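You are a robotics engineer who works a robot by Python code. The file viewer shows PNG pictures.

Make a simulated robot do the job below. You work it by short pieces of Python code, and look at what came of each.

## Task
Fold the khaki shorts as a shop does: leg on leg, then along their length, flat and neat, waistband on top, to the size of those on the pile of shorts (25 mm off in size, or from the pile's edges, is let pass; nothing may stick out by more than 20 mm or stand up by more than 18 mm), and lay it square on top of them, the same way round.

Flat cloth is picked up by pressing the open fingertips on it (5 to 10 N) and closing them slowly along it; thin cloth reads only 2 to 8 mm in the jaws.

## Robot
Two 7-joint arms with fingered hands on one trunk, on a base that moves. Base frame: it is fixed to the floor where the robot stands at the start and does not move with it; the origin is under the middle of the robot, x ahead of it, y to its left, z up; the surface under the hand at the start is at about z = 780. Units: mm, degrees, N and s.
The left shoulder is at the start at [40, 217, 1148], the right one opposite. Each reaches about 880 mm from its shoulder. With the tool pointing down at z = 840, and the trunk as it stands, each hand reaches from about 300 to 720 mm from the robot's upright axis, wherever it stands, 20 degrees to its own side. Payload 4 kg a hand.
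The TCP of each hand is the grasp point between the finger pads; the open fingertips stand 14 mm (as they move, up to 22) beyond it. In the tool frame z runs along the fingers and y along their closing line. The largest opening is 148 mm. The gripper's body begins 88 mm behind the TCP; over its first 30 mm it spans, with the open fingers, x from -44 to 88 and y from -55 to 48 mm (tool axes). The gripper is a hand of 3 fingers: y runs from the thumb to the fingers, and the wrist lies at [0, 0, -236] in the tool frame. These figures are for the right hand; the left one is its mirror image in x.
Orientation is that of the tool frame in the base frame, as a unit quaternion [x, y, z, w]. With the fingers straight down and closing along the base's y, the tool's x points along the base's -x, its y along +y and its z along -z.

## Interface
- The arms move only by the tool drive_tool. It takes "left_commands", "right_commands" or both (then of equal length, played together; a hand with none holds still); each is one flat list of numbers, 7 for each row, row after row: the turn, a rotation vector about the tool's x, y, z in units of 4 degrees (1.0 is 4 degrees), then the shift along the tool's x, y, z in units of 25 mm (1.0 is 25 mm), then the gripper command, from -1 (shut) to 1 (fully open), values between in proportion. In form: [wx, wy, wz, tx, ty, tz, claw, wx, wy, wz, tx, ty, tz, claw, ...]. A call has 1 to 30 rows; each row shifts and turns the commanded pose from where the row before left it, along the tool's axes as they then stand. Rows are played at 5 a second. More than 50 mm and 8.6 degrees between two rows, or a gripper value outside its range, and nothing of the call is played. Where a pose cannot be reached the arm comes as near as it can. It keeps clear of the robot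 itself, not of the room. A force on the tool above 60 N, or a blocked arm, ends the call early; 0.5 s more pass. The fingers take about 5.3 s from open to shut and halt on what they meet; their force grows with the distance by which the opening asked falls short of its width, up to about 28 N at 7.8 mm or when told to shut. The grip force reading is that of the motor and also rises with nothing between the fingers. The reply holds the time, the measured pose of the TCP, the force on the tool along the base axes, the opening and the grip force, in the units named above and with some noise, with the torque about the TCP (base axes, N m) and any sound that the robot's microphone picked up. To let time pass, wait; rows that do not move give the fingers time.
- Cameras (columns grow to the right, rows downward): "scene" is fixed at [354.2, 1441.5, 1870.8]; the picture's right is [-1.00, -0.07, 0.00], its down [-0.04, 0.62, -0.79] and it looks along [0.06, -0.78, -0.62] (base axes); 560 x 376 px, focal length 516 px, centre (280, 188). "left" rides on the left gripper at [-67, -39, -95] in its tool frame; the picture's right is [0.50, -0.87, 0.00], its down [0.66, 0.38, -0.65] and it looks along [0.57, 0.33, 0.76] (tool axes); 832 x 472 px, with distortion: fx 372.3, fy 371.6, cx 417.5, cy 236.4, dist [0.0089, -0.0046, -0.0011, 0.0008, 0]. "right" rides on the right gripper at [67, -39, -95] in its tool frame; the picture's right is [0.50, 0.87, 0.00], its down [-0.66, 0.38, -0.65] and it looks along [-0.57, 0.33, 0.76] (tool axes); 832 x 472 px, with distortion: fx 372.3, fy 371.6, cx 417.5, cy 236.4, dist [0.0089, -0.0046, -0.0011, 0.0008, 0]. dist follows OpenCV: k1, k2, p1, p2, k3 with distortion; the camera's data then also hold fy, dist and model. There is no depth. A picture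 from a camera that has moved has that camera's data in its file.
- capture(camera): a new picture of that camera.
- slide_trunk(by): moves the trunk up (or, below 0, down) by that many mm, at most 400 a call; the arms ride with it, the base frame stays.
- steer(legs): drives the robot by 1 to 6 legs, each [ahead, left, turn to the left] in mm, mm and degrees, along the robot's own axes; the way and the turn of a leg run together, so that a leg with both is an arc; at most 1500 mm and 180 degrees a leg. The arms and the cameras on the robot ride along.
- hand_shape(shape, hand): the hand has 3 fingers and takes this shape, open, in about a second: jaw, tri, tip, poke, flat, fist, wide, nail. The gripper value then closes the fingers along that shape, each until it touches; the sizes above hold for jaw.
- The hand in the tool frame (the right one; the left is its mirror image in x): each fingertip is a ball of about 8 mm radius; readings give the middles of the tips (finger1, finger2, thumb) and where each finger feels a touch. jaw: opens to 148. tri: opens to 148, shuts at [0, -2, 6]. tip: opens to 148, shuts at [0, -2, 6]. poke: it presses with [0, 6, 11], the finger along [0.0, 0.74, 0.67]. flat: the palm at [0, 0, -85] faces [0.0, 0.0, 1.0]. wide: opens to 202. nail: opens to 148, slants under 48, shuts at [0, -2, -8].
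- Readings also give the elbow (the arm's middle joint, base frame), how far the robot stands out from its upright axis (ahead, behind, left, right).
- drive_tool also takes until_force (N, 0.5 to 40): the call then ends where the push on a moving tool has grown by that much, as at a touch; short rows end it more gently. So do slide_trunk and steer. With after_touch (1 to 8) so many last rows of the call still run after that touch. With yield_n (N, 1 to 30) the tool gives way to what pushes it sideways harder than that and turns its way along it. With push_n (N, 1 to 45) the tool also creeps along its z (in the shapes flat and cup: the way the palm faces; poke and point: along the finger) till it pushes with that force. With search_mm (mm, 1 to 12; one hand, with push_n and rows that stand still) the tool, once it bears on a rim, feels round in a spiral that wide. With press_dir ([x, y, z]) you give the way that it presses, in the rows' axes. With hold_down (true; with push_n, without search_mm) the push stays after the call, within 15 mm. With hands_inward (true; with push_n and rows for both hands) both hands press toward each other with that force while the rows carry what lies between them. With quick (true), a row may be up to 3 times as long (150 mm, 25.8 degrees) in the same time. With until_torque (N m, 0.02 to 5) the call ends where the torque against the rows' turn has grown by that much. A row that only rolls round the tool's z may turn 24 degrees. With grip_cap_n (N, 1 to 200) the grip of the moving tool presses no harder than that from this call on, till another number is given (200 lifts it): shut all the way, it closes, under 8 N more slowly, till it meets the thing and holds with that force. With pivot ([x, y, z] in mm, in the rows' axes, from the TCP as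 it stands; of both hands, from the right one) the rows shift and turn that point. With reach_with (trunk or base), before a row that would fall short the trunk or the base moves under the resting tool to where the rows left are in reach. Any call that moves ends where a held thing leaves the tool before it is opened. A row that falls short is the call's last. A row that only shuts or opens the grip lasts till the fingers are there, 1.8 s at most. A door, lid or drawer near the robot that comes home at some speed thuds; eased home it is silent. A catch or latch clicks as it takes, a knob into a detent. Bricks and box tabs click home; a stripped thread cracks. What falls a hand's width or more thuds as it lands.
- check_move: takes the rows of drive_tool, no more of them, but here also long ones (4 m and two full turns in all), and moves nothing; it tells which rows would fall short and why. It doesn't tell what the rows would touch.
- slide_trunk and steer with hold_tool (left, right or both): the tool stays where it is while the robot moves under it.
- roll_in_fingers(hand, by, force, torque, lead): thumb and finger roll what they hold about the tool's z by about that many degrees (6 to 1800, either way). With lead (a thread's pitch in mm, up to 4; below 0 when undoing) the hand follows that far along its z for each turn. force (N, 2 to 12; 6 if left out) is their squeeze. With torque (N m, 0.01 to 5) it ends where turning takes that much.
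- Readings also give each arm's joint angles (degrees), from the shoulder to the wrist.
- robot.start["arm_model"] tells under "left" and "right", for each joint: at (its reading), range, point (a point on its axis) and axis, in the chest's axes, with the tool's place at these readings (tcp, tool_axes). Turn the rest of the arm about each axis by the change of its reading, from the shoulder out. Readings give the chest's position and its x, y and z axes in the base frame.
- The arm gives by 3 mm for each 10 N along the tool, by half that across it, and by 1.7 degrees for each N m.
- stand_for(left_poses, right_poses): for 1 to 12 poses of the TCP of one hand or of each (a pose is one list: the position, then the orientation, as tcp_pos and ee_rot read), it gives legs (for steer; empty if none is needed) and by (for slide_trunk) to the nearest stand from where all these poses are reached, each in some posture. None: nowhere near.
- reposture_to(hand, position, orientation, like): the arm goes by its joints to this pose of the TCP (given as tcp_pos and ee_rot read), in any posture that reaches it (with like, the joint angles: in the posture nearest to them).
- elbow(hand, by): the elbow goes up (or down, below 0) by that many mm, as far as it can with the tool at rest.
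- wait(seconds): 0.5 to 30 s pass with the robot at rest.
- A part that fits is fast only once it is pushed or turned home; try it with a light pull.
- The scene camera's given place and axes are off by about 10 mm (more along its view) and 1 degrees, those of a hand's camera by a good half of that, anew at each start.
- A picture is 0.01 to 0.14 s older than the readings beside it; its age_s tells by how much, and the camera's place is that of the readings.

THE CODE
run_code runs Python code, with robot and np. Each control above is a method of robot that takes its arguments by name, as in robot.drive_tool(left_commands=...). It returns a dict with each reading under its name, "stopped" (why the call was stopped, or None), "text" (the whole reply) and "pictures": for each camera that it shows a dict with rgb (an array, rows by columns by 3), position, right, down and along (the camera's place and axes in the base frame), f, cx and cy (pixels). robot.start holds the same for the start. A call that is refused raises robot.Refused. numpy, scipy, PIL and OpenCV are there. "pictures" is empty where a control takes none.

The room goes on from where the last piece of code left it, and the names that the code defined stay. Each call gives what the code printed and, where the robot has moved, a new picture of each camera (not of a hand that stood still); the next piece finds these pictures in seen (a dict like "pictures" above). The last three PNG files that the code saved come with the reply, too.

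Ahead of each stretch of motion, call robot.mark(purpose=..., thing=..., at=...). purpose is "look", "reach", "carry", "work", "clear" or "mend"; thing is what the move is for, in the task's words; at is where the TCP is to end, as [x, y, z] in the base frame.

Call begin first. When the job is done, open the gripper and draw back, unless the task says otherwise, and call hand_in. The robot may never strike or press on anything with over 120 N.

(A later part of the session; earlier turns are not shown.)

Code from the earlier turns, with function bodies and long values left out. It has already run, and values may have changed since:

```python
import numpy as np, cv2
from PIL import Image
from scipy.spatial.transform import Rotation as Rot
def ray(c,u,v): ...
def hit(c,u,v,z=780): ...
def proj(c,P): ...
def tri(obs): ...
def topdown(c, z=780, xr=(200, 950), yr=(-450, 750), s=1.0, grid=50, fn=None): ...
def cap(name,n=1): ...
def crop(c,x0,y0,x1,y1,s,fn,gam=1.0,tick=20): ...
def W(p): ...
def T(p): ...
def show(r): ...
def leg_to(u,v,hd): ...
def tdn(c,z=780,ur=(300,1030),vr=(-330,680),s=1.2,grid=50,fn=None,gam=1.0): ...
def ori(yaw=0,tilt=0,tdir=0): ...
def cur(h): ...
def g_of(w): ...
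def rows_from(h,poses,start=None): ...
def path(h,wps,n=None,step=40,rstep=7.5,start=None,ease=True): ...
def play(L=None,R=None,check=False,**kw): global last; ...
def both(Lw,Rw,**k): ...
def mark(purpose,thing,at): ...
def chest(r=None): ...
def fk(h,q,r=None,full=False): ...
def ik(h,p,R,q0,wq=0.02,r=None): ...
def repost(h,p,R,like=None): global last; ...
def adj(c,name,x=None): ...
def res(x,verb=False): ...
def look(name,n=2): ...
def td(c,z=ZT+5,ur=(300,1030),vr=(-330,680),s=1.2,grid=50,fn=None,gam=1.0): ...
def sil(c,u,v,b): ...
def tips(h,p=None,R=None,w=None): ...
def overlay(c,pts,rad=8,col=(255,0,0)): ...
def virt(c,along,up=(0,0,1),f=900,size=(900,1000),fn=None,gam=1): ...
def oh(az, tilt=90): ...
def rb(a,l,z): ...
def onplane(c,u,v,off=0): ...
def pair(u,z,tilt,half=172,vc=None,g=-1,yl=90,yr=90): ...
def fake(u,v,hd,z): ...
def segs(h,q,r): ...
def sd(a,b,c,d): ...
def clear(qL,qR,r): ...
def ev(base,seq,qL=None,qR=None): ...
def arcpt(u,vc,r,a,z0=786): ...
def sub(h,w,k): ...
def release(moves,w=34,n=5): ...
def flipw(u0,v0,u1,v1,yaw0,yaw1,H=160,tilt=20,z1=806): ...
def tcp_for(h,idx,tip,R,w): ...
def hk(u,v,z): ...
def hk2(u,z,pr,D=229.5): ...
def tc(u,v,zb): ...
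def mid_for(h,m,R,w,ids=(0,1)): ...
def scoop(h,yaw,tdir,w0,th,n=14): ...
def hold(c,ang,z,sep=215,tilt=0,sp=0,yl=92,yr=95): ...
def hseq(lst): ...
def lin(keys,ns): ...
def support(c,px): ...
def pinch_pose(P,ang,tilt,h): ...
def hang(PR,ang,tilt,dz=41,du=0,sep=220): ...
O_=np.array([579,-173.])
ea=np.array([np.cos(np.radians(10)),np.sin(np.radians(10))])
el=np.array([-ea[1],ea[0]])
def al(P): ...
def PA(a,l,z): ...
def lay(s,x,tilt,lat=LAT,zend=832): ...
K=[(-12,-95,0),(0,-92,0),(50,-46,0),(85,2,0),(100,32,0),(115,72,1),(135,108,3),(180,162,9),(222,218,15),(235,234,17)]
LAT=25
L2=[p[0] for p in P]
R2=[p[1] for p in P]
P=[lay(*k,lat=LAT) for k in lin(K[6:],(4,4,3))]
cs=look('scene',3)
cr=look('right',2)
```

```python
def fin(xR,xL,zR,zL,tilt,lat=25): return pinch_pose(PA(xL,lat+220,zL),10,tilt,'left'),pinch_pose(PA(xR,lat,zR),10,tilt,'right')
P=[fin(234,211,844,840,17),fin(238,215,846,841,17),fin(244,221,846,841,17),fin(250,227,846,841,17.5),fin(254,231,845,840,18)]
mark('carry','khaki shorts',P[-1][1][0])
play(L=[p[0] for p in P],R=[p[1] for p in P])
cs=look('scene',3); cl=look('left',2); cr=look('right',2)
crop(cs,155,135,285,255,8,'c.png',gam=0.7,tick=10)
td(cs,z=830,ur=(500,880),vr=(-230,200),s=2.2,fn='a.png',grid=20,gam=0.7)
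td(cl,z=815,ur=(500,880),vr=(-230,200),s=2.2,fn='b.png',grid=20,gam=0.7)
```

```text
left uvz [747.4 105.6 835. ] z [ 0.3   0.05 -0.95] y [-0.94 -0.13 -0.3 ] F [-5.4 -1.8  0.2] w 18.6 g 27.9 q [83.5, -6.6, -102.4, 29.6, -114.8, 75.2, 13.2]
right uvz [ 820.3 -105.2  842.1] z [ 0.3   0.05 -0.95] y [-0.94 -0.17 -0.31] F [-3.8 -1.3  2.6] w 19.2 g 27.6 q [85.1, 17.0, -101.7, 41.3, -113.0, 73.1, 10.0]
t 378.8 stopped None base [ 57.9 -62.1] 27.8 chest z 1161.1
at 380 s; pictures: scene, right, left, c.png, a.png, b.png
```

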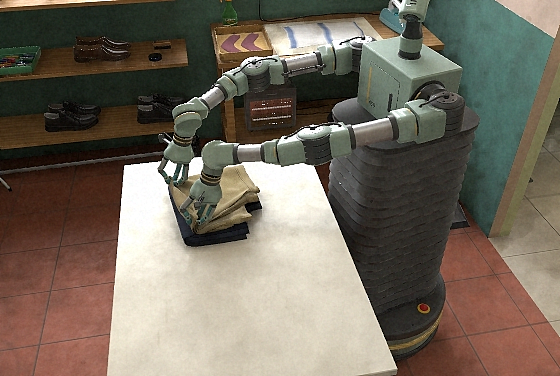

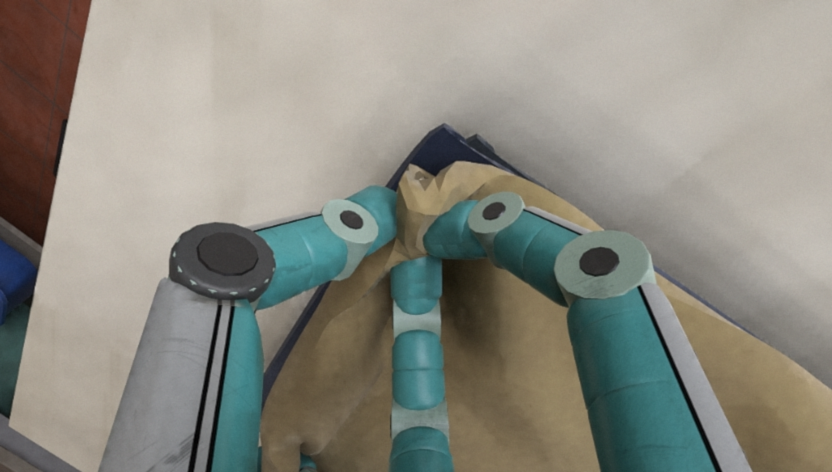

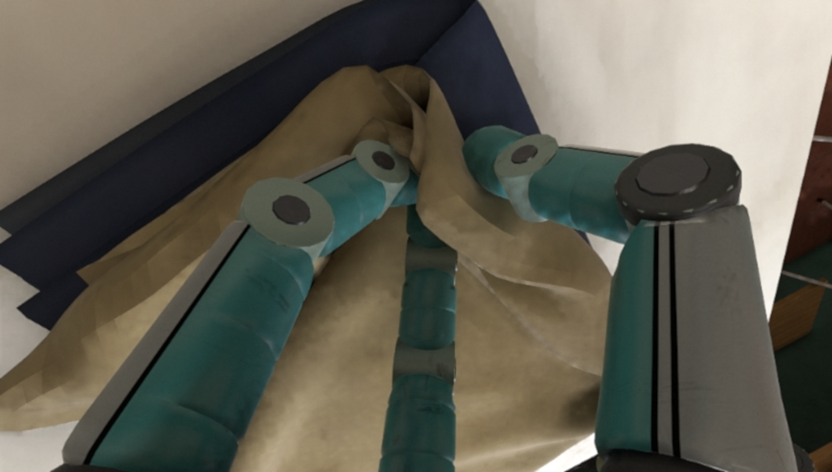

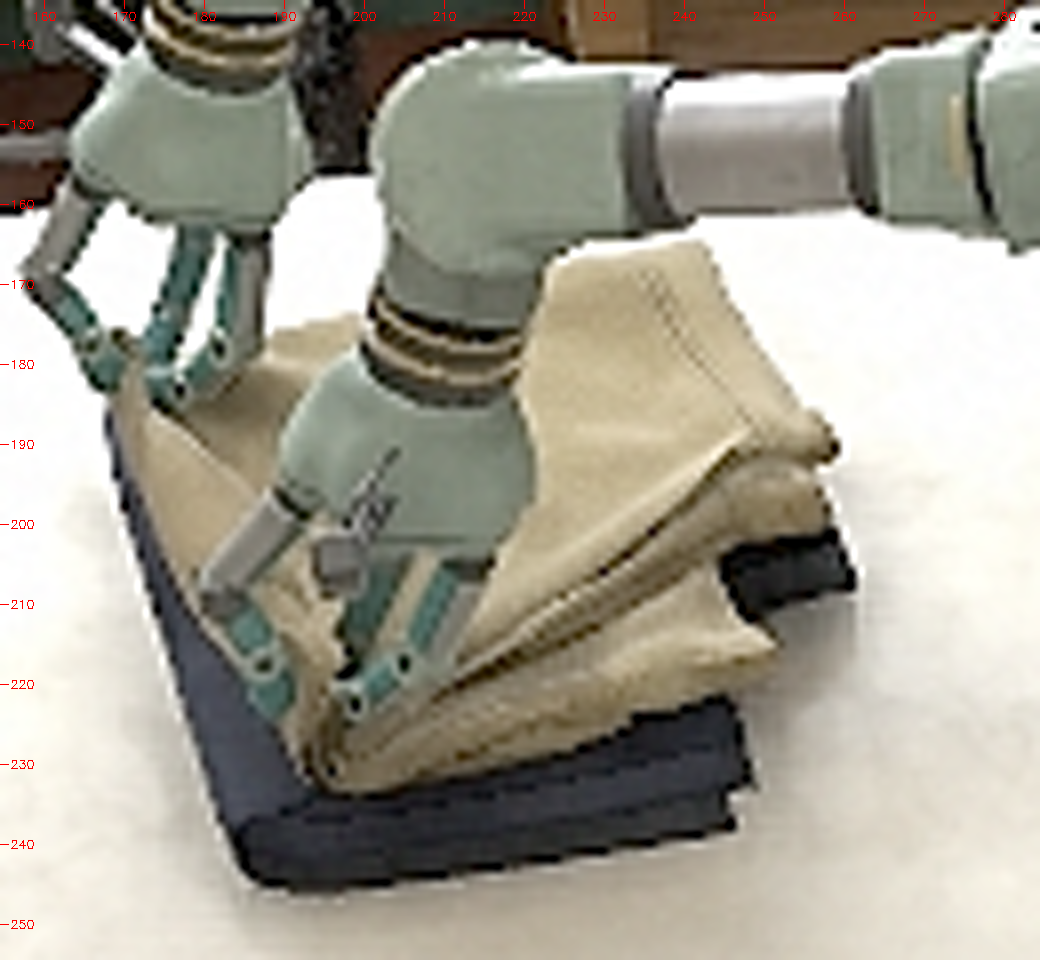

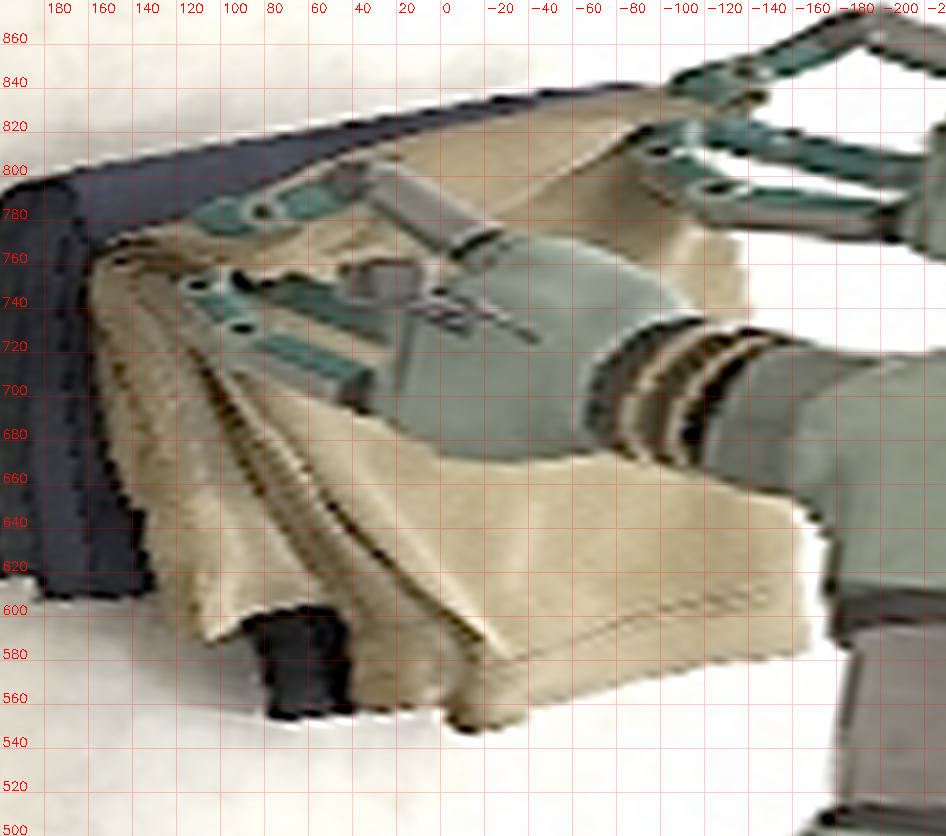

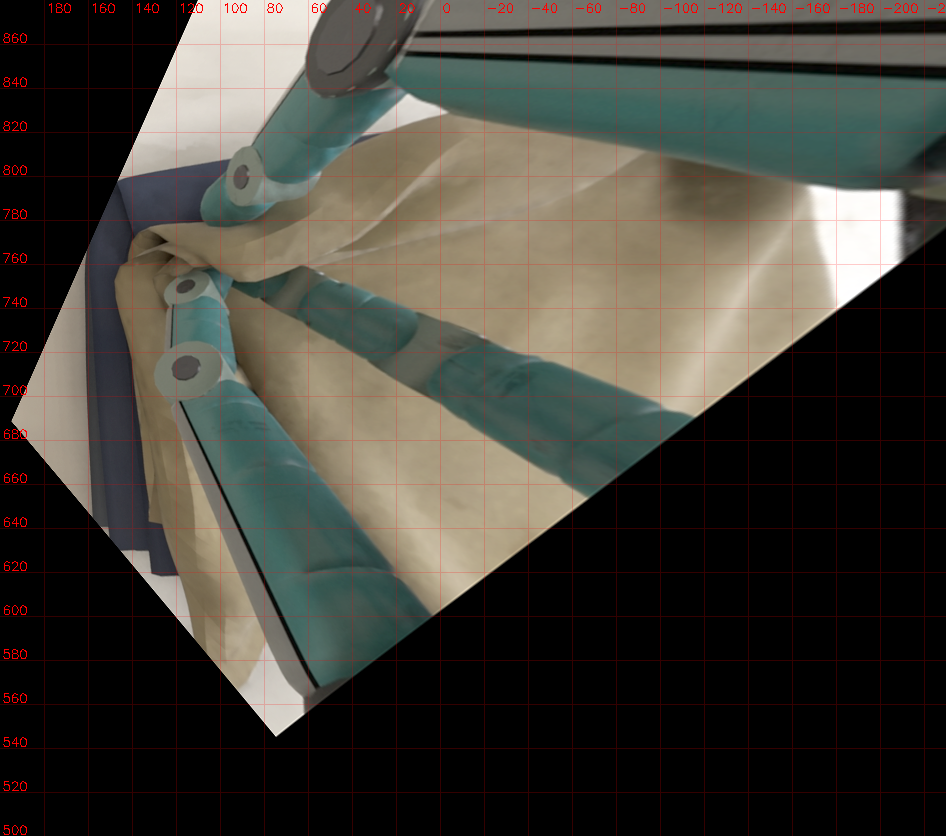

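```python
e3=np.r_[ea,0]; up=np.array([0,0,1.])
def Ot_(h,t): return Rot.from_euler('z',10,degrees=True)*ori(88 if h=='left' else 90,t,0)
def rel(h,keys,ns):
    p,_=cur(h); return [(p+float(a)*e3+float(z)*up,Ot_(h,float(t)),g_of(float(w))) for a,z,t,w in lin(keys,ns)]
L=rel('left',[(0,0,18,19),(12,7,22,48),(46,36,32,50),(46,70,32,56),(10,110,24,60)],(6,5,3,4))
Rw=rel('right',[(0,0,18,19),(8,6,21,44),(32,34,28,46),(32,66,28,54),(-5,105,22,60)],(6,5,3,4))
mark('clear','khaki shorts',Rw[-1][0])
r=play(L=L,R=Rw,check=True)
if 'every row' in r['text']:
    play(L=L,R=Rw)
    cs=look('scene',3); cl=look('left',2); cr=look('right',2)
    crop(cs,155,135,285,255,8,'c.png',gam=0.7,tick=10)
    td(cr,z=830,ur=(500,880),vr=(-230,200),s=2.2,fn='a.png',grid=20,gam=0.7)
    td(cl,z=830,ur=(500,880),vr=(-230,200),s=2.2,fn='b.png',grid=20,gam=0.7)
```

```text
every row is in reach
left fingertips at the last pose, as now bent (base frame): [[710.0, 308.0, 943.0], [713.0, 299.0, 942.0], [727.0, 311.0, 952.0]]
right fingertips at the last pose, as now bent (base frame): [[815.0, 101.0, 943.0], [809.0, 116.0, 941.0], [829.0, 114.0, 947.0]]
left uvz [757.3 108.1 943.3] z [ 0.4   0.07 -0.91] y [-0.91 -0.12 -0.41] F [-2.8 -0.6 -2.5] w 58.6 g 0.0 q [95.0, 0.0, -103.5, 47.0, -117.0, 78.4, 23.1]
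right uvz [ 815.1 -106.2  945.5] z [ 0.37  0.06 -0.92] y [-0.91 -0.16 -0.38] F [ 0.4 -0.5 -0.1] w 57.0 g 0.1 q [96.1, 23.9, -103.2, 58.2, -116.2, 78.0, 17.9]
t 383.7 stopped None base [ 57.9 -62.1] 27.8 chest z 1161.1
at 384 s; pictures: scene, right, left, c.png, a.png, b.png
```

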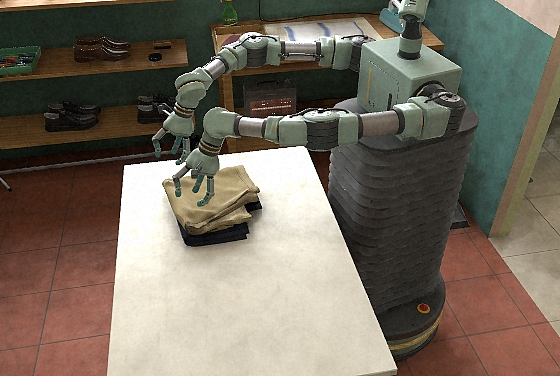

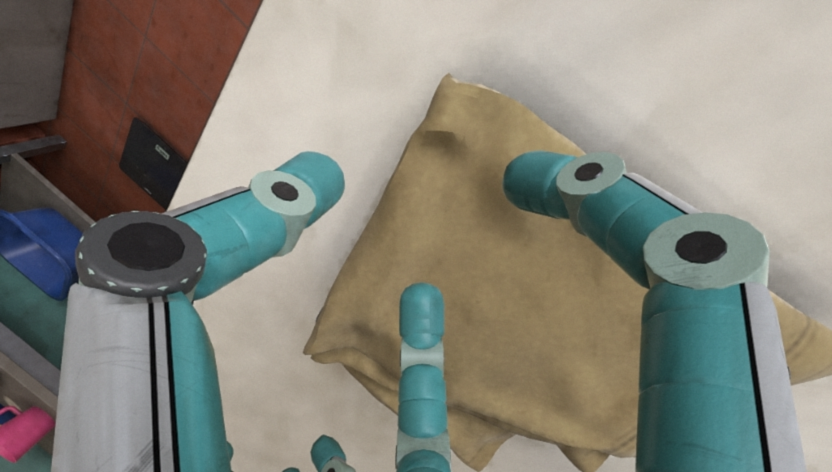

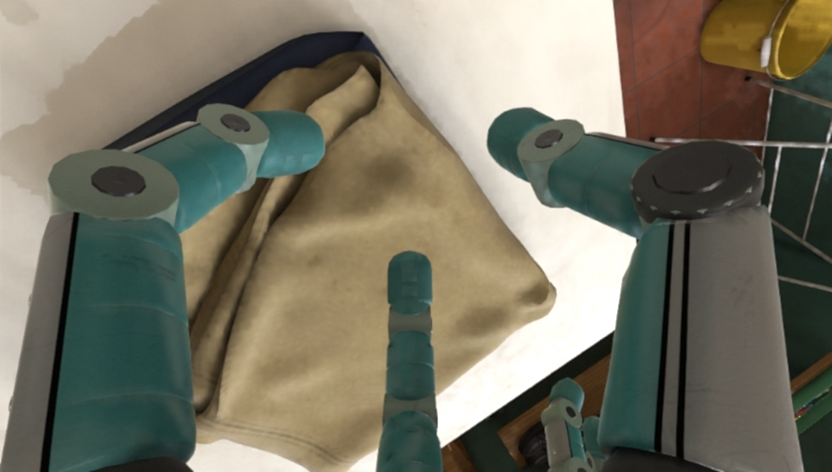

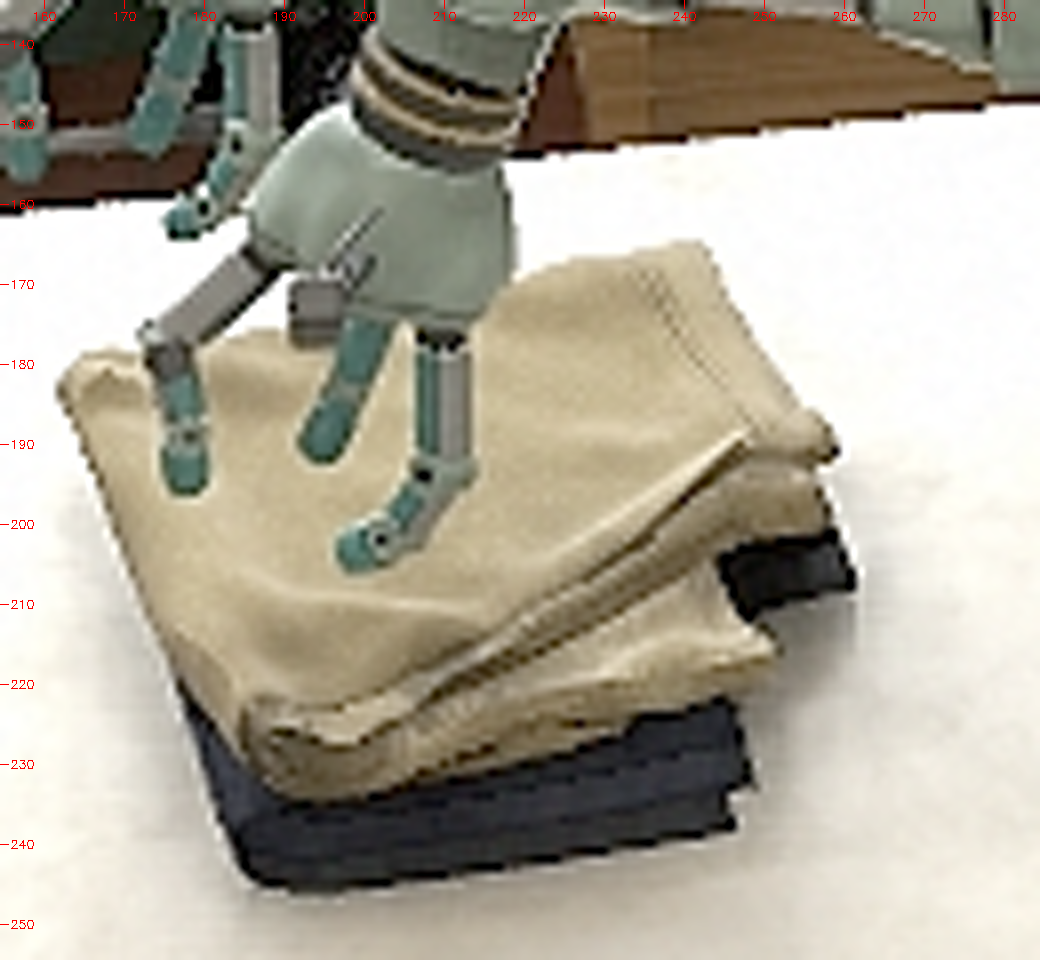

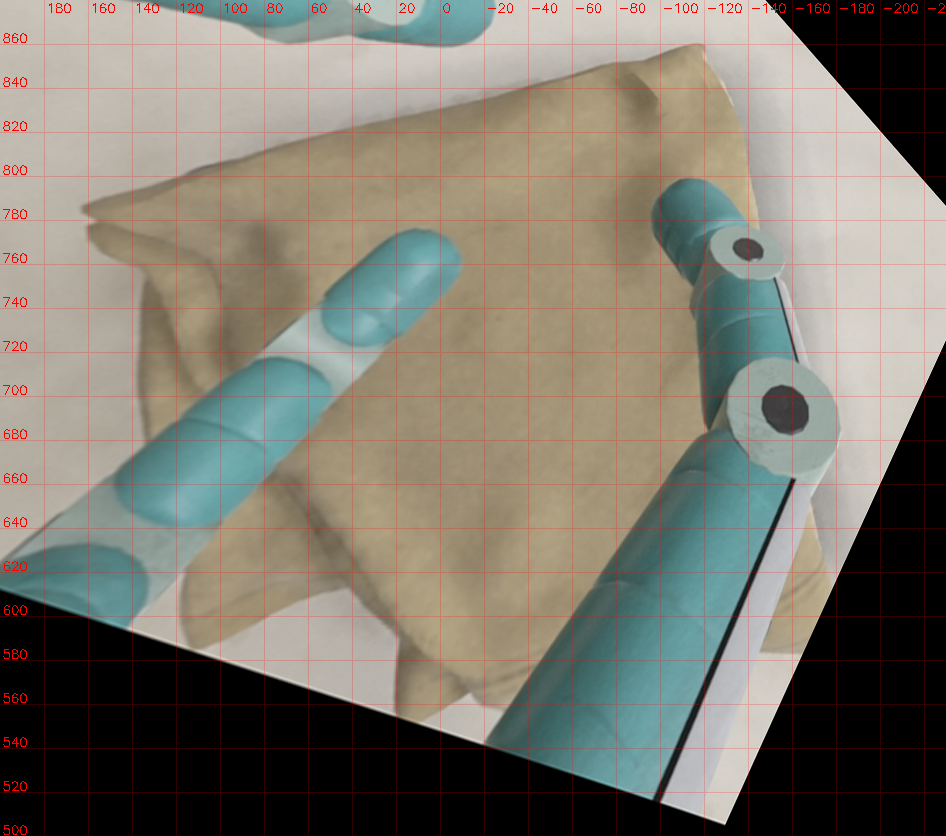

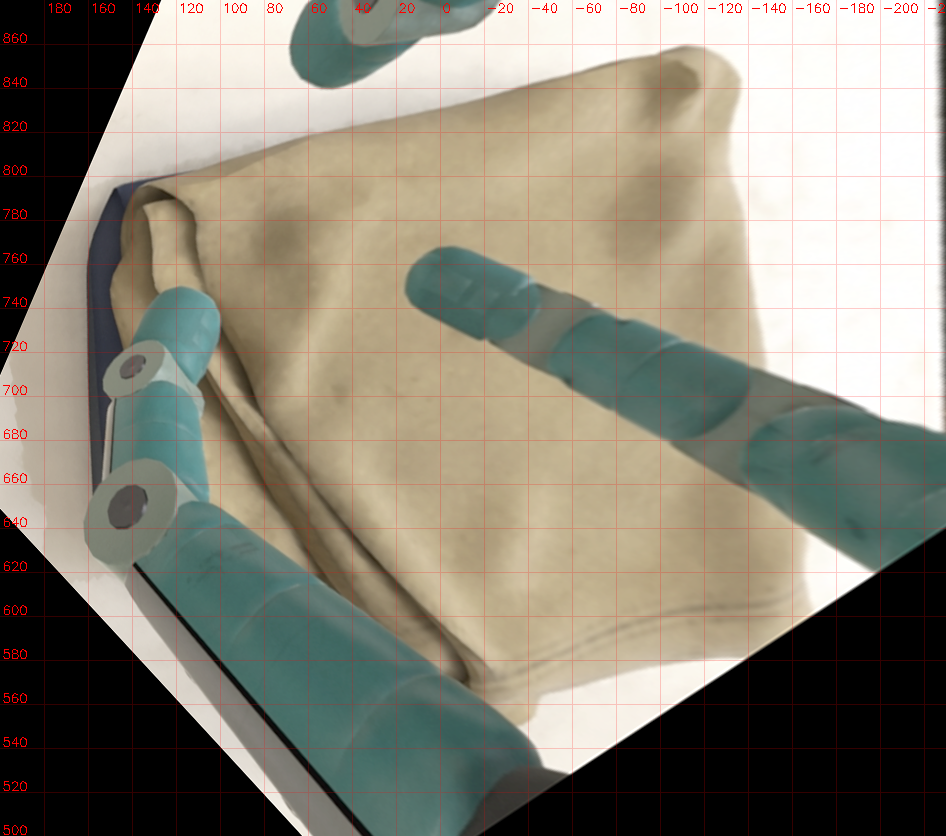

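```python
cl=look('left',5); cr=look('right',5); cs=look('scene',6)
from scipy import ndimage as ndi
def warp(c,A,Lt,z):
    P=np.stack([O_[0]+A*ea[0]+Lt*el[0],O_[1]+A*ea[1]+Lt*el[1],np.full(A.shape,float(z))],-1)
    uv=proj(c,P).astype(np.float32)
    return cv2.remap(c['rgb'].astype(np.float32),uv[...,0],uv[...,1],cv2.INTER_LINEAR,borderValue=0)
def khaki(im):
    r,g,b=im[...,0],im[...,1],im[...,2]; return ((r-b)>0.16*(r+1))&(r>g)&(r>25)
def sweep(c1,c2,zs=np.arange(800,885,1.5),win=9,st=1.5):
    A,Lt=np.meshgrid(np.arange(300,-30,-st),np.arange(320,-30,-st),indexing='ij'); S=[]
    for z in zs:
        f=[];ms=[]
        for c in (c1,c2):
            im=warp(c,A,Lt,z); m=ndi.binary_erosion(khaki(im),iterations=2).astype(np.float32); g=np.log(im.sum(-1)+10)
            lo=ndi.gaussian_filter(g*m,5)/(ndi.gaussian_filter(m,5)+1e-6); f.append(np.clip((ndi.gaussian_filter(g,0.8)-lo),-.05,.05)*m); ms.append(m)
        m=ms[0]*ms[1]; G=lambda x: ndi.gaussian_filter(x*m,win)
        s=G(f[0]*f[1])/np.sqrt(G(f[0]**2)*G(f[1]**2)+1e-12); s[m<0.5]=-1; S.append(s)
    S=np.array(S); return A,Lt,zs[S.argmax(0)],S.max(0)
def table(A,Lt,Z,Q,thr=0.5):
    ls=list(range(280,-1,-20)); print('a\\l '+' '.join('%4d'%l for l in ls))
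    for a in range(280,-1,-20):
        i=np.abs(A[:,0]-a).argmin(); print('%4d'%a,' '.join(('%4d'%Z[i,j] if Q[i,j]>thr else '   .') for j in [np.abs(Lt[0]-l).argmin() for l in ls]))
table(*sweep(cl,cr,win=7))
crop(cl,150,20,580,472,2.3,'a.png',gam=0.8,tick=20)
crop(cr,280,50,832,472,2.1,'b.png',gam=0.8,tick=20)
```

```text
a\l  280  260  240  220  200  180  160  140  120  100   80   60   40   20    0
 280    .    .    .    .    .    .    .    .  800  812  821    .    .  806    .
 260    .    .    .  824  843  840  840  842  842  839  839  833  834  812    .
 240    .    .    .  831  839  839  813  833  839  833  830  831  833  833    .
 220  809    .    .  831  836  837    .  810  810  828  830  830  833    .    .
 200    .    .    .  810  837    .    .    .    .  830  830  830  836    .    .
 180    .    .  834    .    .    .    .    .    .    .    .  830  831    .    .
 160    .    .    .    .    .    .    .  828    .    .    .  863  834    .    .
 140    .    .    .    .    .  860  828    .    .    .    .    .    .    .    .
 120    .    .    .    .  836  831  828  828  828  882  828    .    .    .    .
 100    .    .  800  825    .  836  827  827  827  827    .    .    .    .    .
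  80    .    .    .    .    .  836  830  830  828  825    .    .    .    .    .
  60    .    .    .    .  824  837  836  831  828  825    .    .    .    .    .
  40    .    .    .    .    .    .  839  836  830    .    .    .    .    .    .
  20    .    .    .    .    .    .    .  836    .    .    .    .    .    .  819
   0    .    .    .    .    .    .    .    .    .    .    .    .    .    .    .
at 384 s; pictures: a.png, b.png
```

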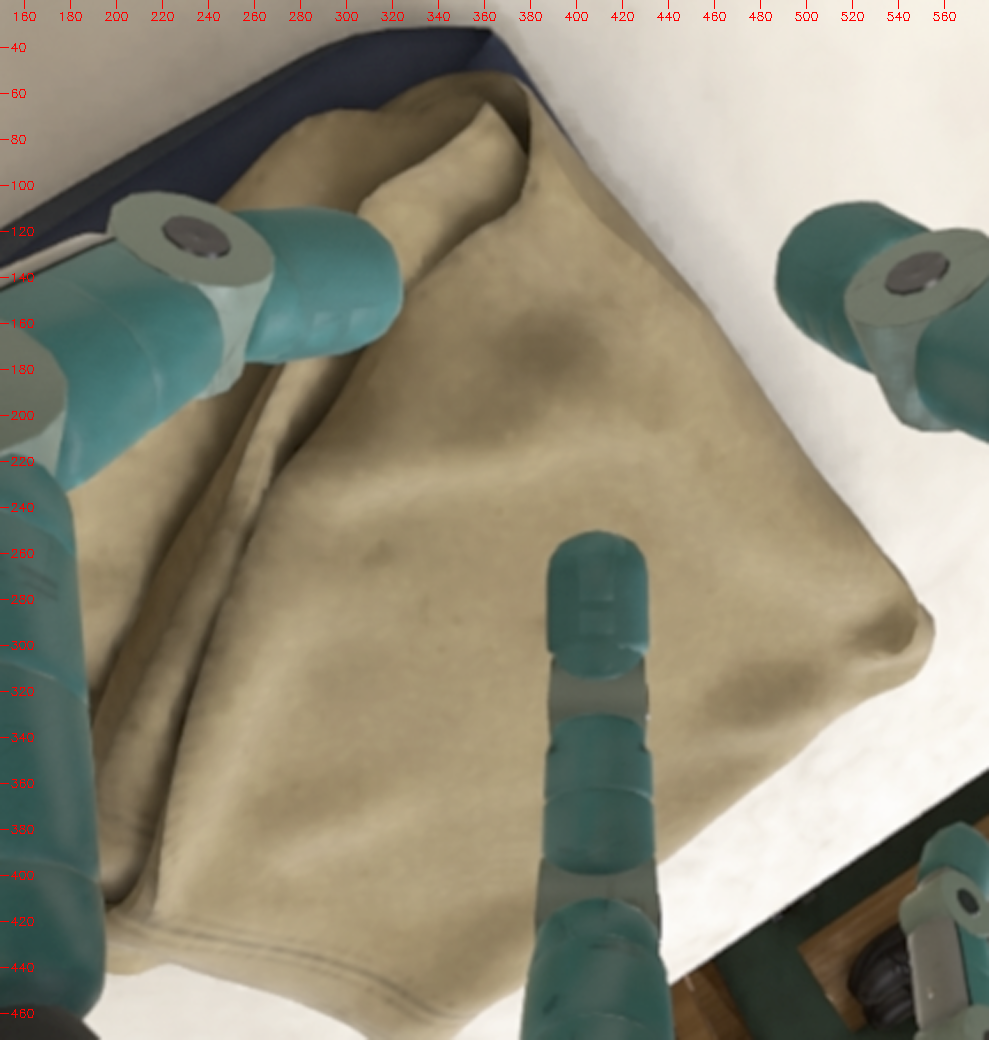

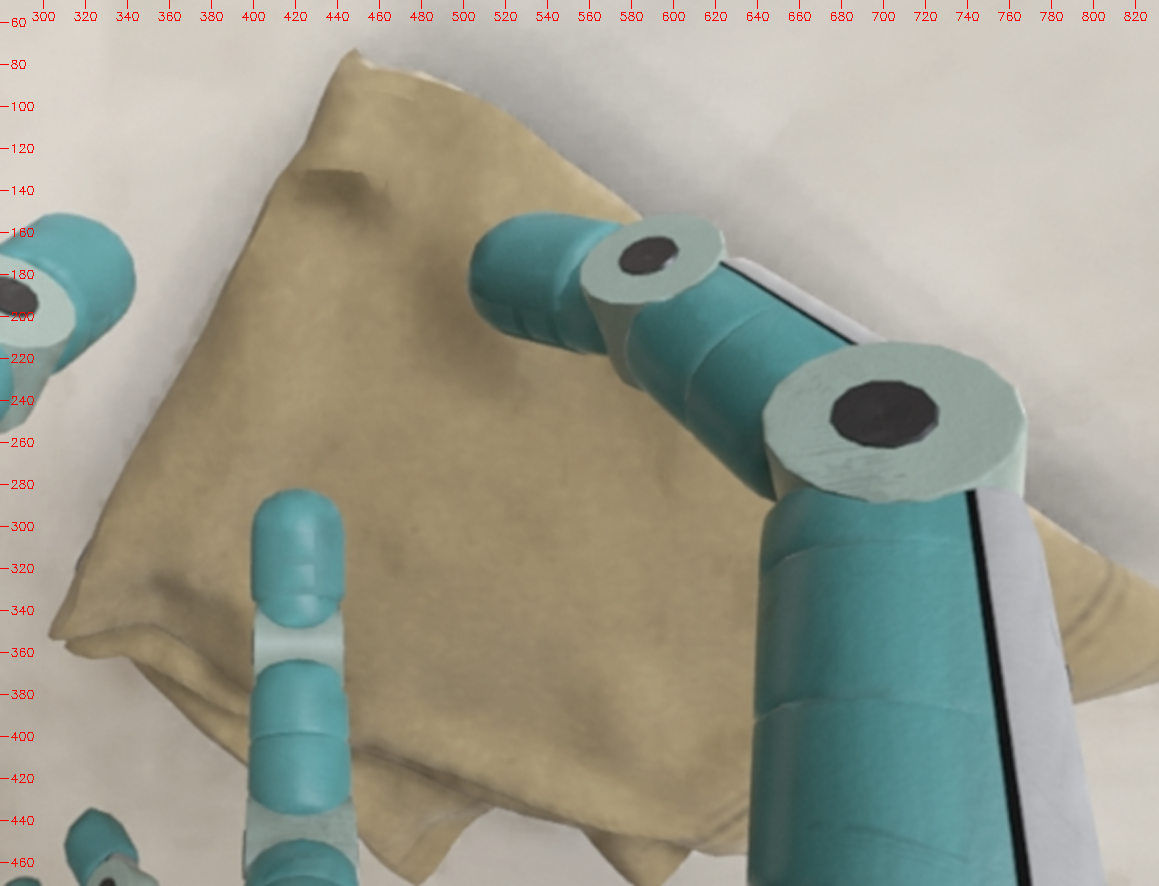

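```python
def T3(nm,*obs):
    P,e=tri(list(obs)); print(nm,al(P),np.round(e,1)); return P
def epi(nm,c1,p1,c2,zs=(820,830,840,850,860,870)):
    print(nm,[(z,tuple(al(hit(c1,*p1,z))[:2]),tuple(proj(c2,hit(c1,*p1,z)).round())) for z in zs])
T3('far-left outer top',(cl,379,90),(cr,303,352))
T3('far-left outer top s',(cs,186,222.5),(cr,303,352))
T3('inner corner',(cl,361,64),(cr,311,357))
T3('crotch',(cl,552,284),(cr,448,73))
T3('crotch s',(cs,161.7,183),(cr,448,73))
T3('crotch bump',(cl,547,295),(cr,450,132))
T3('inner hem corner',(cs,251.3,216),(cr,478,470))
T3('lower waist corner',(cs,256.5,200),(cr,588,474))
T3('band kink',(cs,248,188),(cl,216,418))
T3('band kink r',(cs,248,188),(cr,615,448))
T3('pile far-left',(cl,362,33),(cs,183.2,238.5))
crop(cs,225,158,270,222,16,'c.png',gam=0.8,tick=10)
crop(cs,172,205,222,248,20,'a.png',gam=0.8,tick=10)
```

```text
far-left outer top [258. 257. 853.] [3.4 3.4]
far-left outer top s [259. 260. 852.] [1.8 1.8]
inner corner [254. 270. 845.] [1.3 1.3]
crotch [289.   6. 819.] [1. 1.]
crotch s [288.   5. 824.] [0.9 0.9]
crotch bump [270.  27. 840.] [4.6 4.6]
inner hem corner [ 59. 276. 831.] [1.2 1.2]
lower waist corner [ 11. 194. 825.] [8.2 8.2]
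band kink [ 32. 155. 843.] [0.7 0.7]
band kink r [ 27. 145. 836.] [2.1 2.1]
pile far-left [274. 275. 805.] [1.2 1.2]
at 384 s; pictures: c.png, a.png
```

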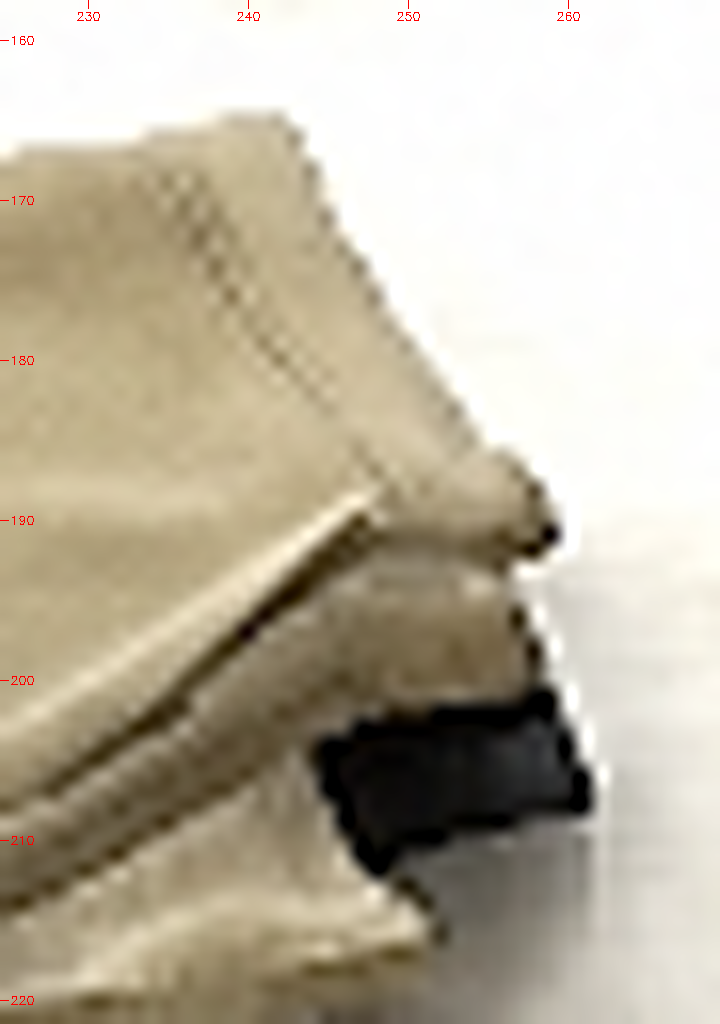

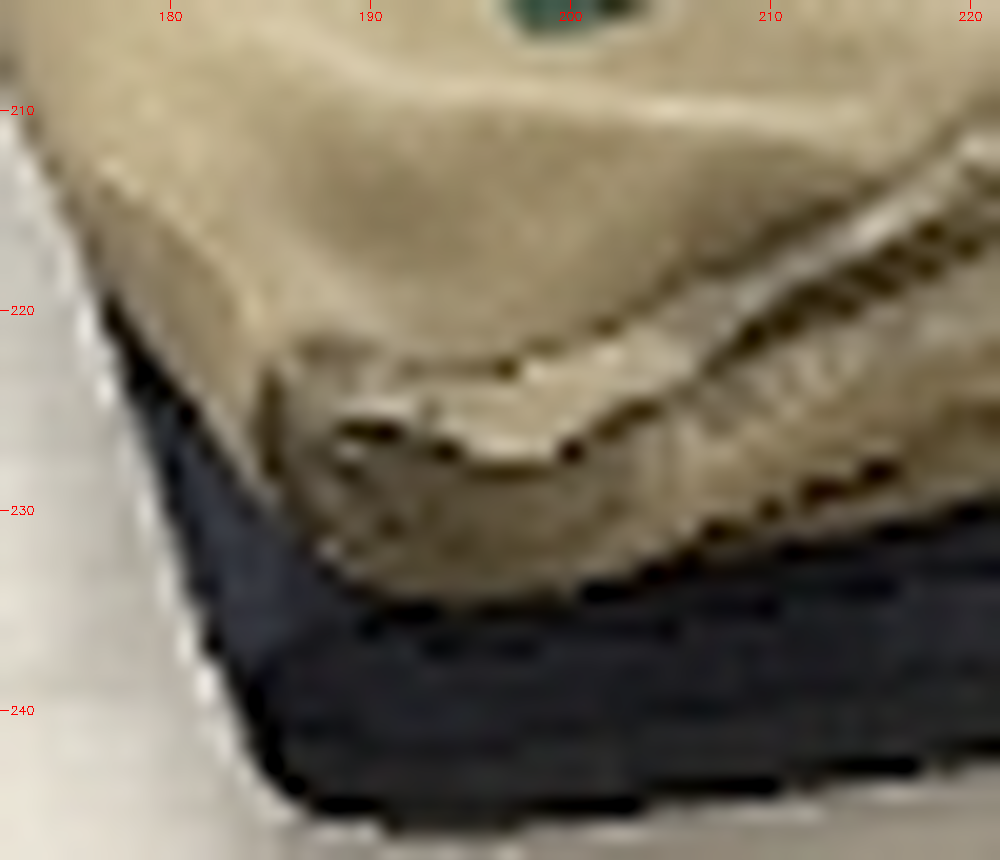

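```python
def tp(h,a,l,zb,t=0,yaw=None,tdir=0):
    """pose of the shut hand with the lowest point of its tips at (a,l,zb) of the pile frame"""
    R=Rot.from_euler('z',10,degrees=True)*ori(yaw if yaw is not None else 90,t,tdir)
    tt=R.apply(np.array([[7,4,5.],[-7,4,5],[0,-8,5]])); c=tt.mean(0)
    return (PA(a,l,zb+8)-np.array([c[0],c[1],tt[:,2].min()]),R,-1)
a=tp('left',244,240,866,25)
L=path('left',[(a[0]+[0,0,25],a[1],g_of(12)),a],n=12)
Rw=path('right',[(PA(60,30,940),Ot_('right',0),g_of(50))],n=12)
mark('work','khaki shorts: smooth the far-left corner',tp('left',250,262,824,25)[0])
L2=path('left',[tp('left',244,242,822,25)],n=8,start=a[:2],ease=False); L2=[(p,R,-1) for p,R,g in L2]
r=play(L=L+L2+[tp('left',252,268,824,25)],R=Rw,check=True)
if 'every row' in r['text']:
    play(L=L,R=Rw)
    cr=look('right',4); cs=look('scene',4); cr_w,cs_w=cr,cs
    play(L=L2,until_force=3)
    print(al(tips('left').mean(0)),tips('left')[:,2].min()-8)
    Image.fromarray(cr['rgb']).save('a.png')
```

```text
every row is in reach
left fingertips at the last pose, as now bent (base frame): [[690.0, 354.0, 825.0], [717.0, 296.0, 825.0], [750.0, 347.0, 849.0]]
right fingertips at the last pose, as now bent (base frame): [[642.0, -2.0, 934.0], [615.0, 57.0, 934.0], [679.0, 51.0, 934.0]]
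left uvz [774.6 105.9 879.9] z [ 0.42  0.08 -0.91] y [-0.89 -0.16 -0.42] F [-3.5 -0.7 -2.5] w 0.0 g 2.5 q [87.4, -4.9, -103.2, 35.0, -117.5, 71.5, 22.5]
right uvz [ 632.7 -133.1  940.8] z [-0.  0. -1.] y [-0.98 -0.17  0.  ] F [ 0.2 -0.8  0.6] w 48.9 g 0.0 q [102.0, 35.3, -106.2, 90.4, -109.4, 96.7, 26.6]
t 387.6 stopped None base [ 57.9 -62.1] 27.8 chest z 1161.1
left uvz [776.2 106.9 836.9] z [ 0.42  0.07 -0.91] y [-0.89 -0.16 -0.42] F [ 0.4 -0.5  1.3] w 0.0 g 27.7 q [82.5, -7.8, -102.8, 27.3, -117.0, 67.2, 20.0]
right uvz [ 632.7 -133.2  940.8] z [-0.  0. -1.] y [-0.98 -0.17  0.  ] F [-0.2 -0.5  0.2] w 48.9 g 0.1 q [102.0, 35.3, -106.2, 90.4, -109.4, 96.7, 26.6]
t 389.8 stopped None base [ 57.9 -62.1] 27.8 chest z 1161.1
[245. 242. 832.] 822.4388525902626
at 390 s; pictures: scene, right, left, a.png
```

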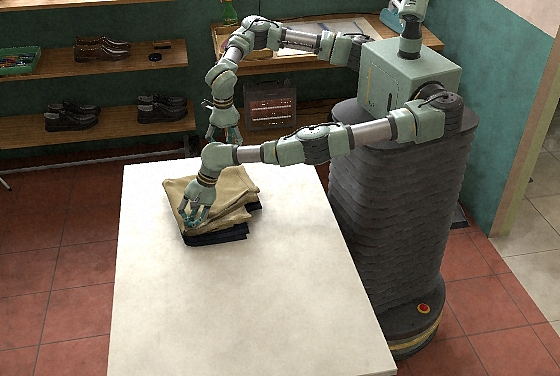

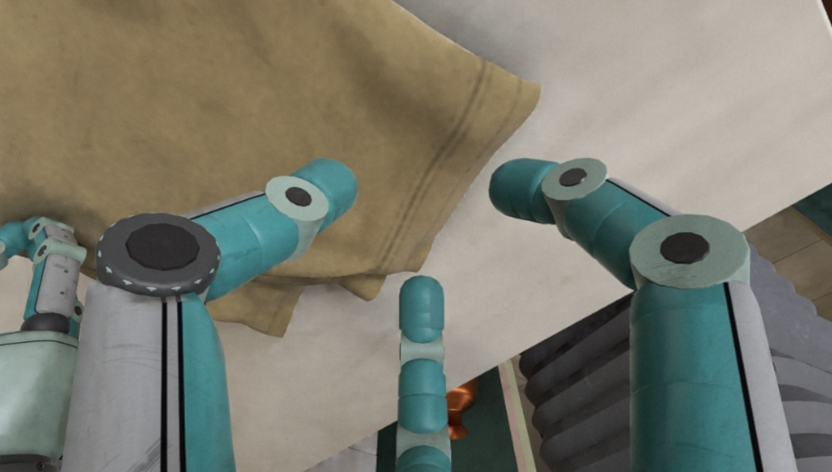

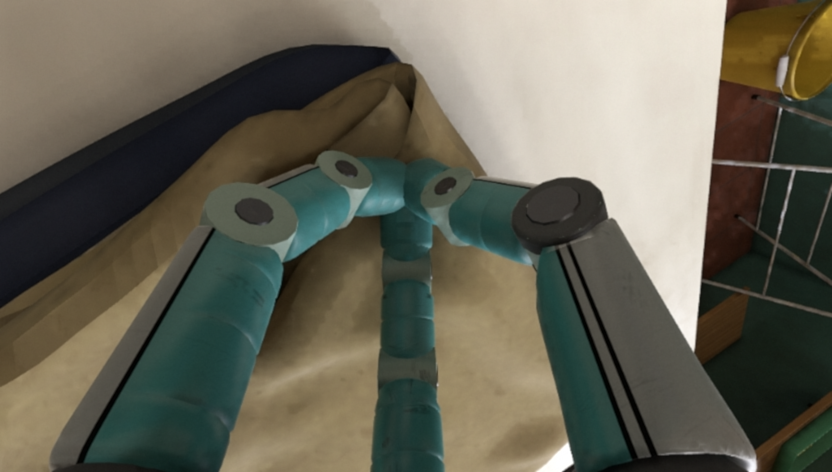

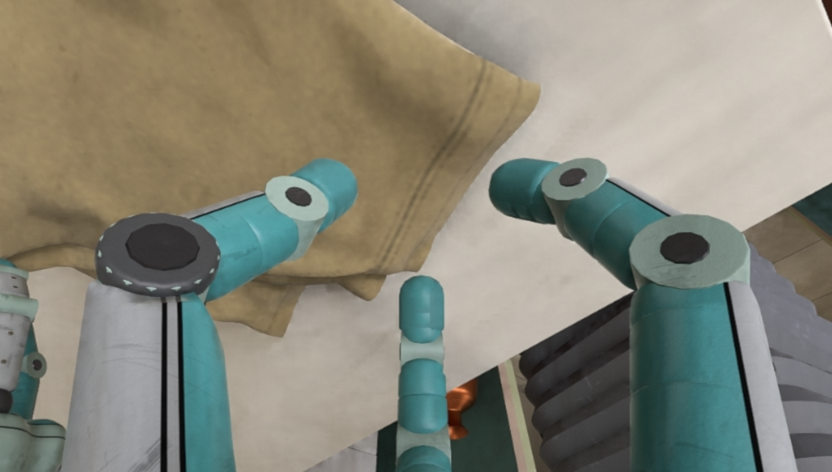

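```python
L=[tp('left',a,l,z,25) for a,l,z in [(245,246,823),(246,252,823),(248,258,822.5),(250,264,822),(252,270,821),(253,276,821),(254,282,822),(254,286,830),(252,286,850),(245,280,880),(235,270,905)]]
L=[(p,R,g) for (p,R,_),g in zip(L,[-1]*8+[g_of(7),g_of(18),g_of(29)])]
mark('work','khaki shorts: smooth the far-left corner',L[6][0])
r=play(L=L,check=True)
if 'every row' in r['text']:
    play(L=L)
    cs=look('scene',4); cl=look('left',3); cr=look('right',3)
    crop(cs,155,135,285,255,8,'c.png',gam=0.7,tick=10)
```

```text
every row is in reach
left fingertips at the last pose, as now bent (base frame): [[697.0, 330.0, 913.0], [702.0, 321.0, 913.0], [706.0, 329.0, 916.0]]
left uvz [760.6 132.9 918.8] z [ 0.42  0.07 -0.91] y [-0.89 -0.15 -0.42] F [ 0.1 -0.1 -0.1] w 28.6 g 0.2 q [92.6, 2.8, -103.8, 48.2, -117.8, 74.5, 25.6]
right uvz [ 632.8 -133.1  940.7] z [-0.  0. -1.] y [-0.98 -0.17  0.  ] F [ 0.  -0.7  0. ] w 48.9 g 0.1 q [102.0, 35.3, -106.2, 90.4, -109.4, 96.7, 26.6]
t 393.5 stopped None base [ 57.9 -62.1] 27.8 chest z 1161.1
at 393 s; pictures: scene, left, c.png
```

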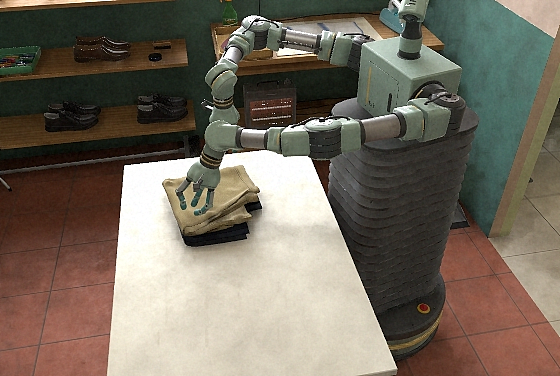

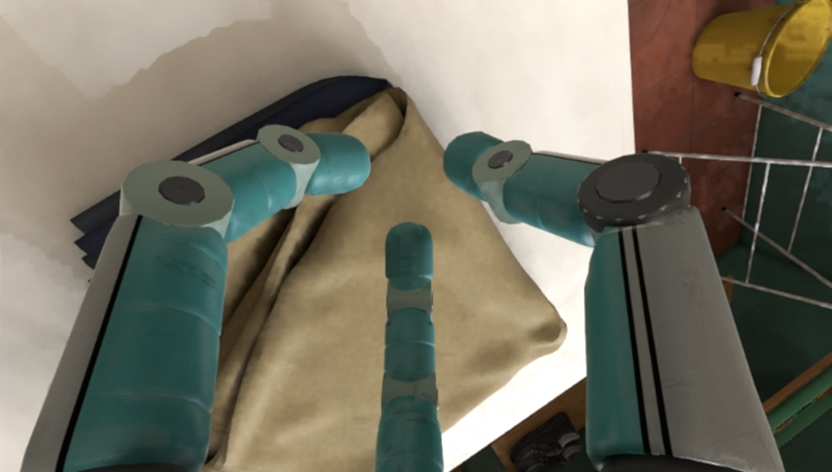

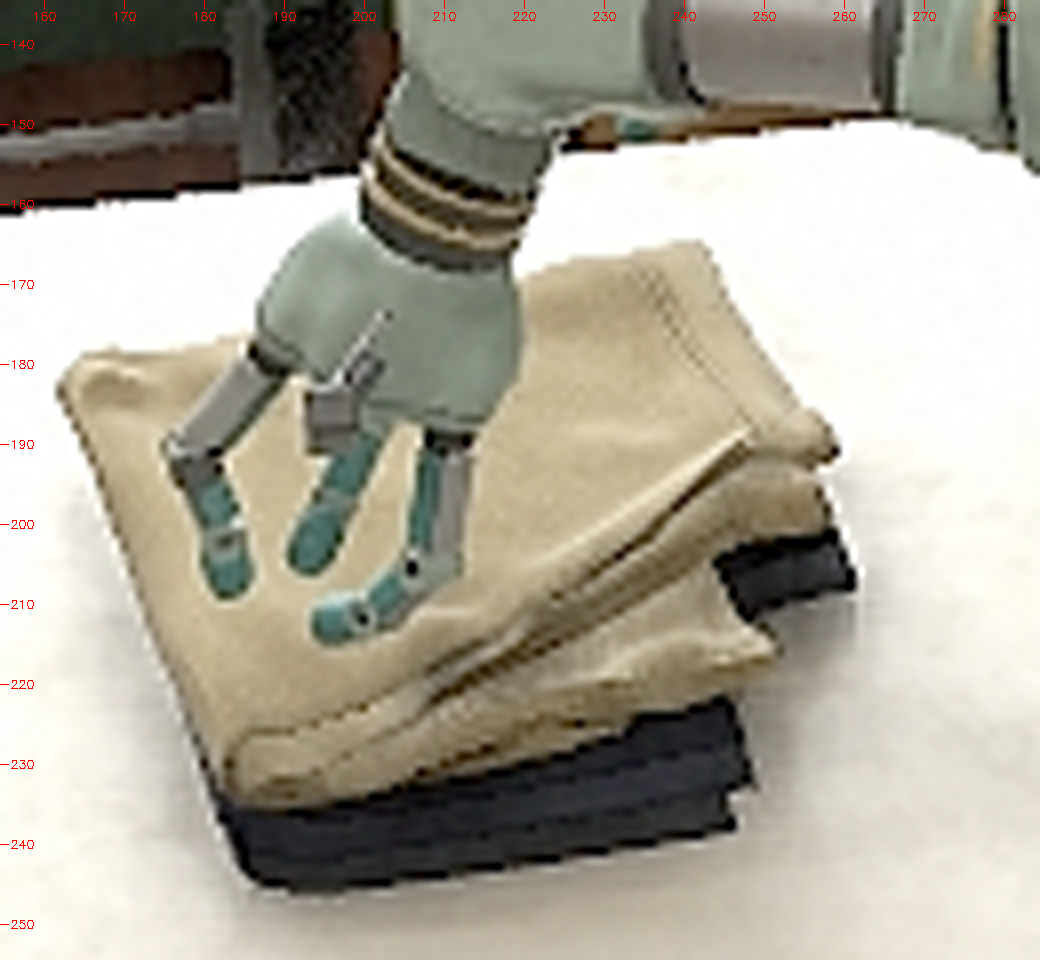

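```python
T3('far-left top',(cl,405,108),(cs,184.5,226.5)); T3('far-left tip',(cl,400,88),(cs,182.5,233))
L=path('left',[(PA(150,245,935),Ot_('left',10),g_of(45)),(PA(55,205,935),Ot_('left',0),g_of(60))],n=9)
mark('reach','khaki shorts: outer end of the waistband',L[-1][0])
r=play(L=L,check=True)
if 'every row' in r['text']:
    play(L=L)
    cs=look('scene',5); cl=look('left',5); cr=look('right',5)
    table(*sweep(cl,cr,win=6))
    def ptd(c,z,fn,ar=(-30,300),lr=(-30,320),s=3,gam=0.8):
        A,Lt=np.meshgrid(np.arange(ar[1],ar[0],-1/s),np.arange(lr[1],lr[0],-1/s),indexing='ij')
        o=(255*(np.clip(warp(c,A,Lt,z),0,255)/255)**gam).astype(np.uint8); g=o.copy()
        for x in range(-20,320,20):
            r=int((ar[1]-x)*s); cv2.line(g,(0,r),(o.shape[1],r),(255,0,0),1); q=int((lr[1]-x)*s); cv2.line(g,(q,0),(q,o.shape[0]),(255,0,0),1)
        o=cv2.addWeighted(o,0.8,g,0.2,0)
        for x in range(-20,320,20):
            cv2.putText(o,str(x),(2,int((ar[1]-x)*s)-2),0,0.42,(255,0,0),1); cv2.putText(o,str(x),(int((lr[1]-x)*s)+2,12),0,0.42,(255,0,0),1)
        Image.fromarray(o).save(fn)
    ptd(cl,832,'a.png',ar=(-30,200)); ptd(cr,832,'b.png',ar=(-30,200))
```

```text
far-left top [265. 271. 848.] [0.2 0.2]
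far-left tip [274. 273. 826.] [0.3 0.3]
every row is in reach
left fingertips at the last pose, as now bent (base frame): [[550.0, 205.0, 929.0], [565.0, 170.0, 929.0], [588.0, 201.0, 929.0]]
left uvz [598.2  38.2 935. ] z [ 0. -0. -1.] y [-0.99 -0.14  0.  ] F [0.7 0.2 1.2] w 58.6 g 0.0 q [98.3, 3.9, -102.3, 71.4, -108.5, 97.9, 31.0]
right uvz [ 632.7 -133.1  940.8] z [-0.  0. -1.] y [-0.98 -0.17  0.  ] F [-0.2 -1.1  0.1] w 48.9 g 0.0 q [102.0, 35.3, -106.2, 90.3, -109.4, 96.7, 26.5]
t 396.5 stopped None base [ 57.9 -62.1] 27.8 chest z 1160.9
a\l  280  260  240  220  200  180  160  140  120  100   80   60   40   20    0
 280    .    .    .    .    .    .    .    .    .    .    .    .    .    .    .
 260    .    .    .    .    .    .    .    .    .    .    .    .    .    .    .
 240    .    .    .    .    .    .    .    .  830  833    .    .    .    .    .
 220    .    .    .    .    .    .    .  828  828  828  855    .    .    .    .
 200    .    .    .    .    .    .  828  828  828  828  867    .    .    .    .
 180    .    .    .    .    .    .  828  828  828    .    .    .    .    .    .
 160    .    .    .    .    .    .  828  828  828    .    .    .    .    .    .
 140    .    .    .    .    .    .    .  828    .    .    .    .    .    .    .
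 120    .    .    .    .    .    .    .    .    .    .    .    .  827  827    .
 100    .    .    .  830  884    .    .    .    .    .    .  824  825  828    .
  80    .    .    .  800  822  837  882    .  879  884  824  824  827  830  822
  60    .    .    .    .  824  839  834  831  828  825  824  822  831  833  824
  40    .    .    .    .    .    .  839  834  825  824  821  828  833  833    .
  20    .    .    .    .    .  830  834  834  822  821  821  830  831  833  818
   0    .    .    .    .    .    .    .    .    .  813  809    .    .    .    .
at 396 s; pictures: scene, left, a.png, b.png
```

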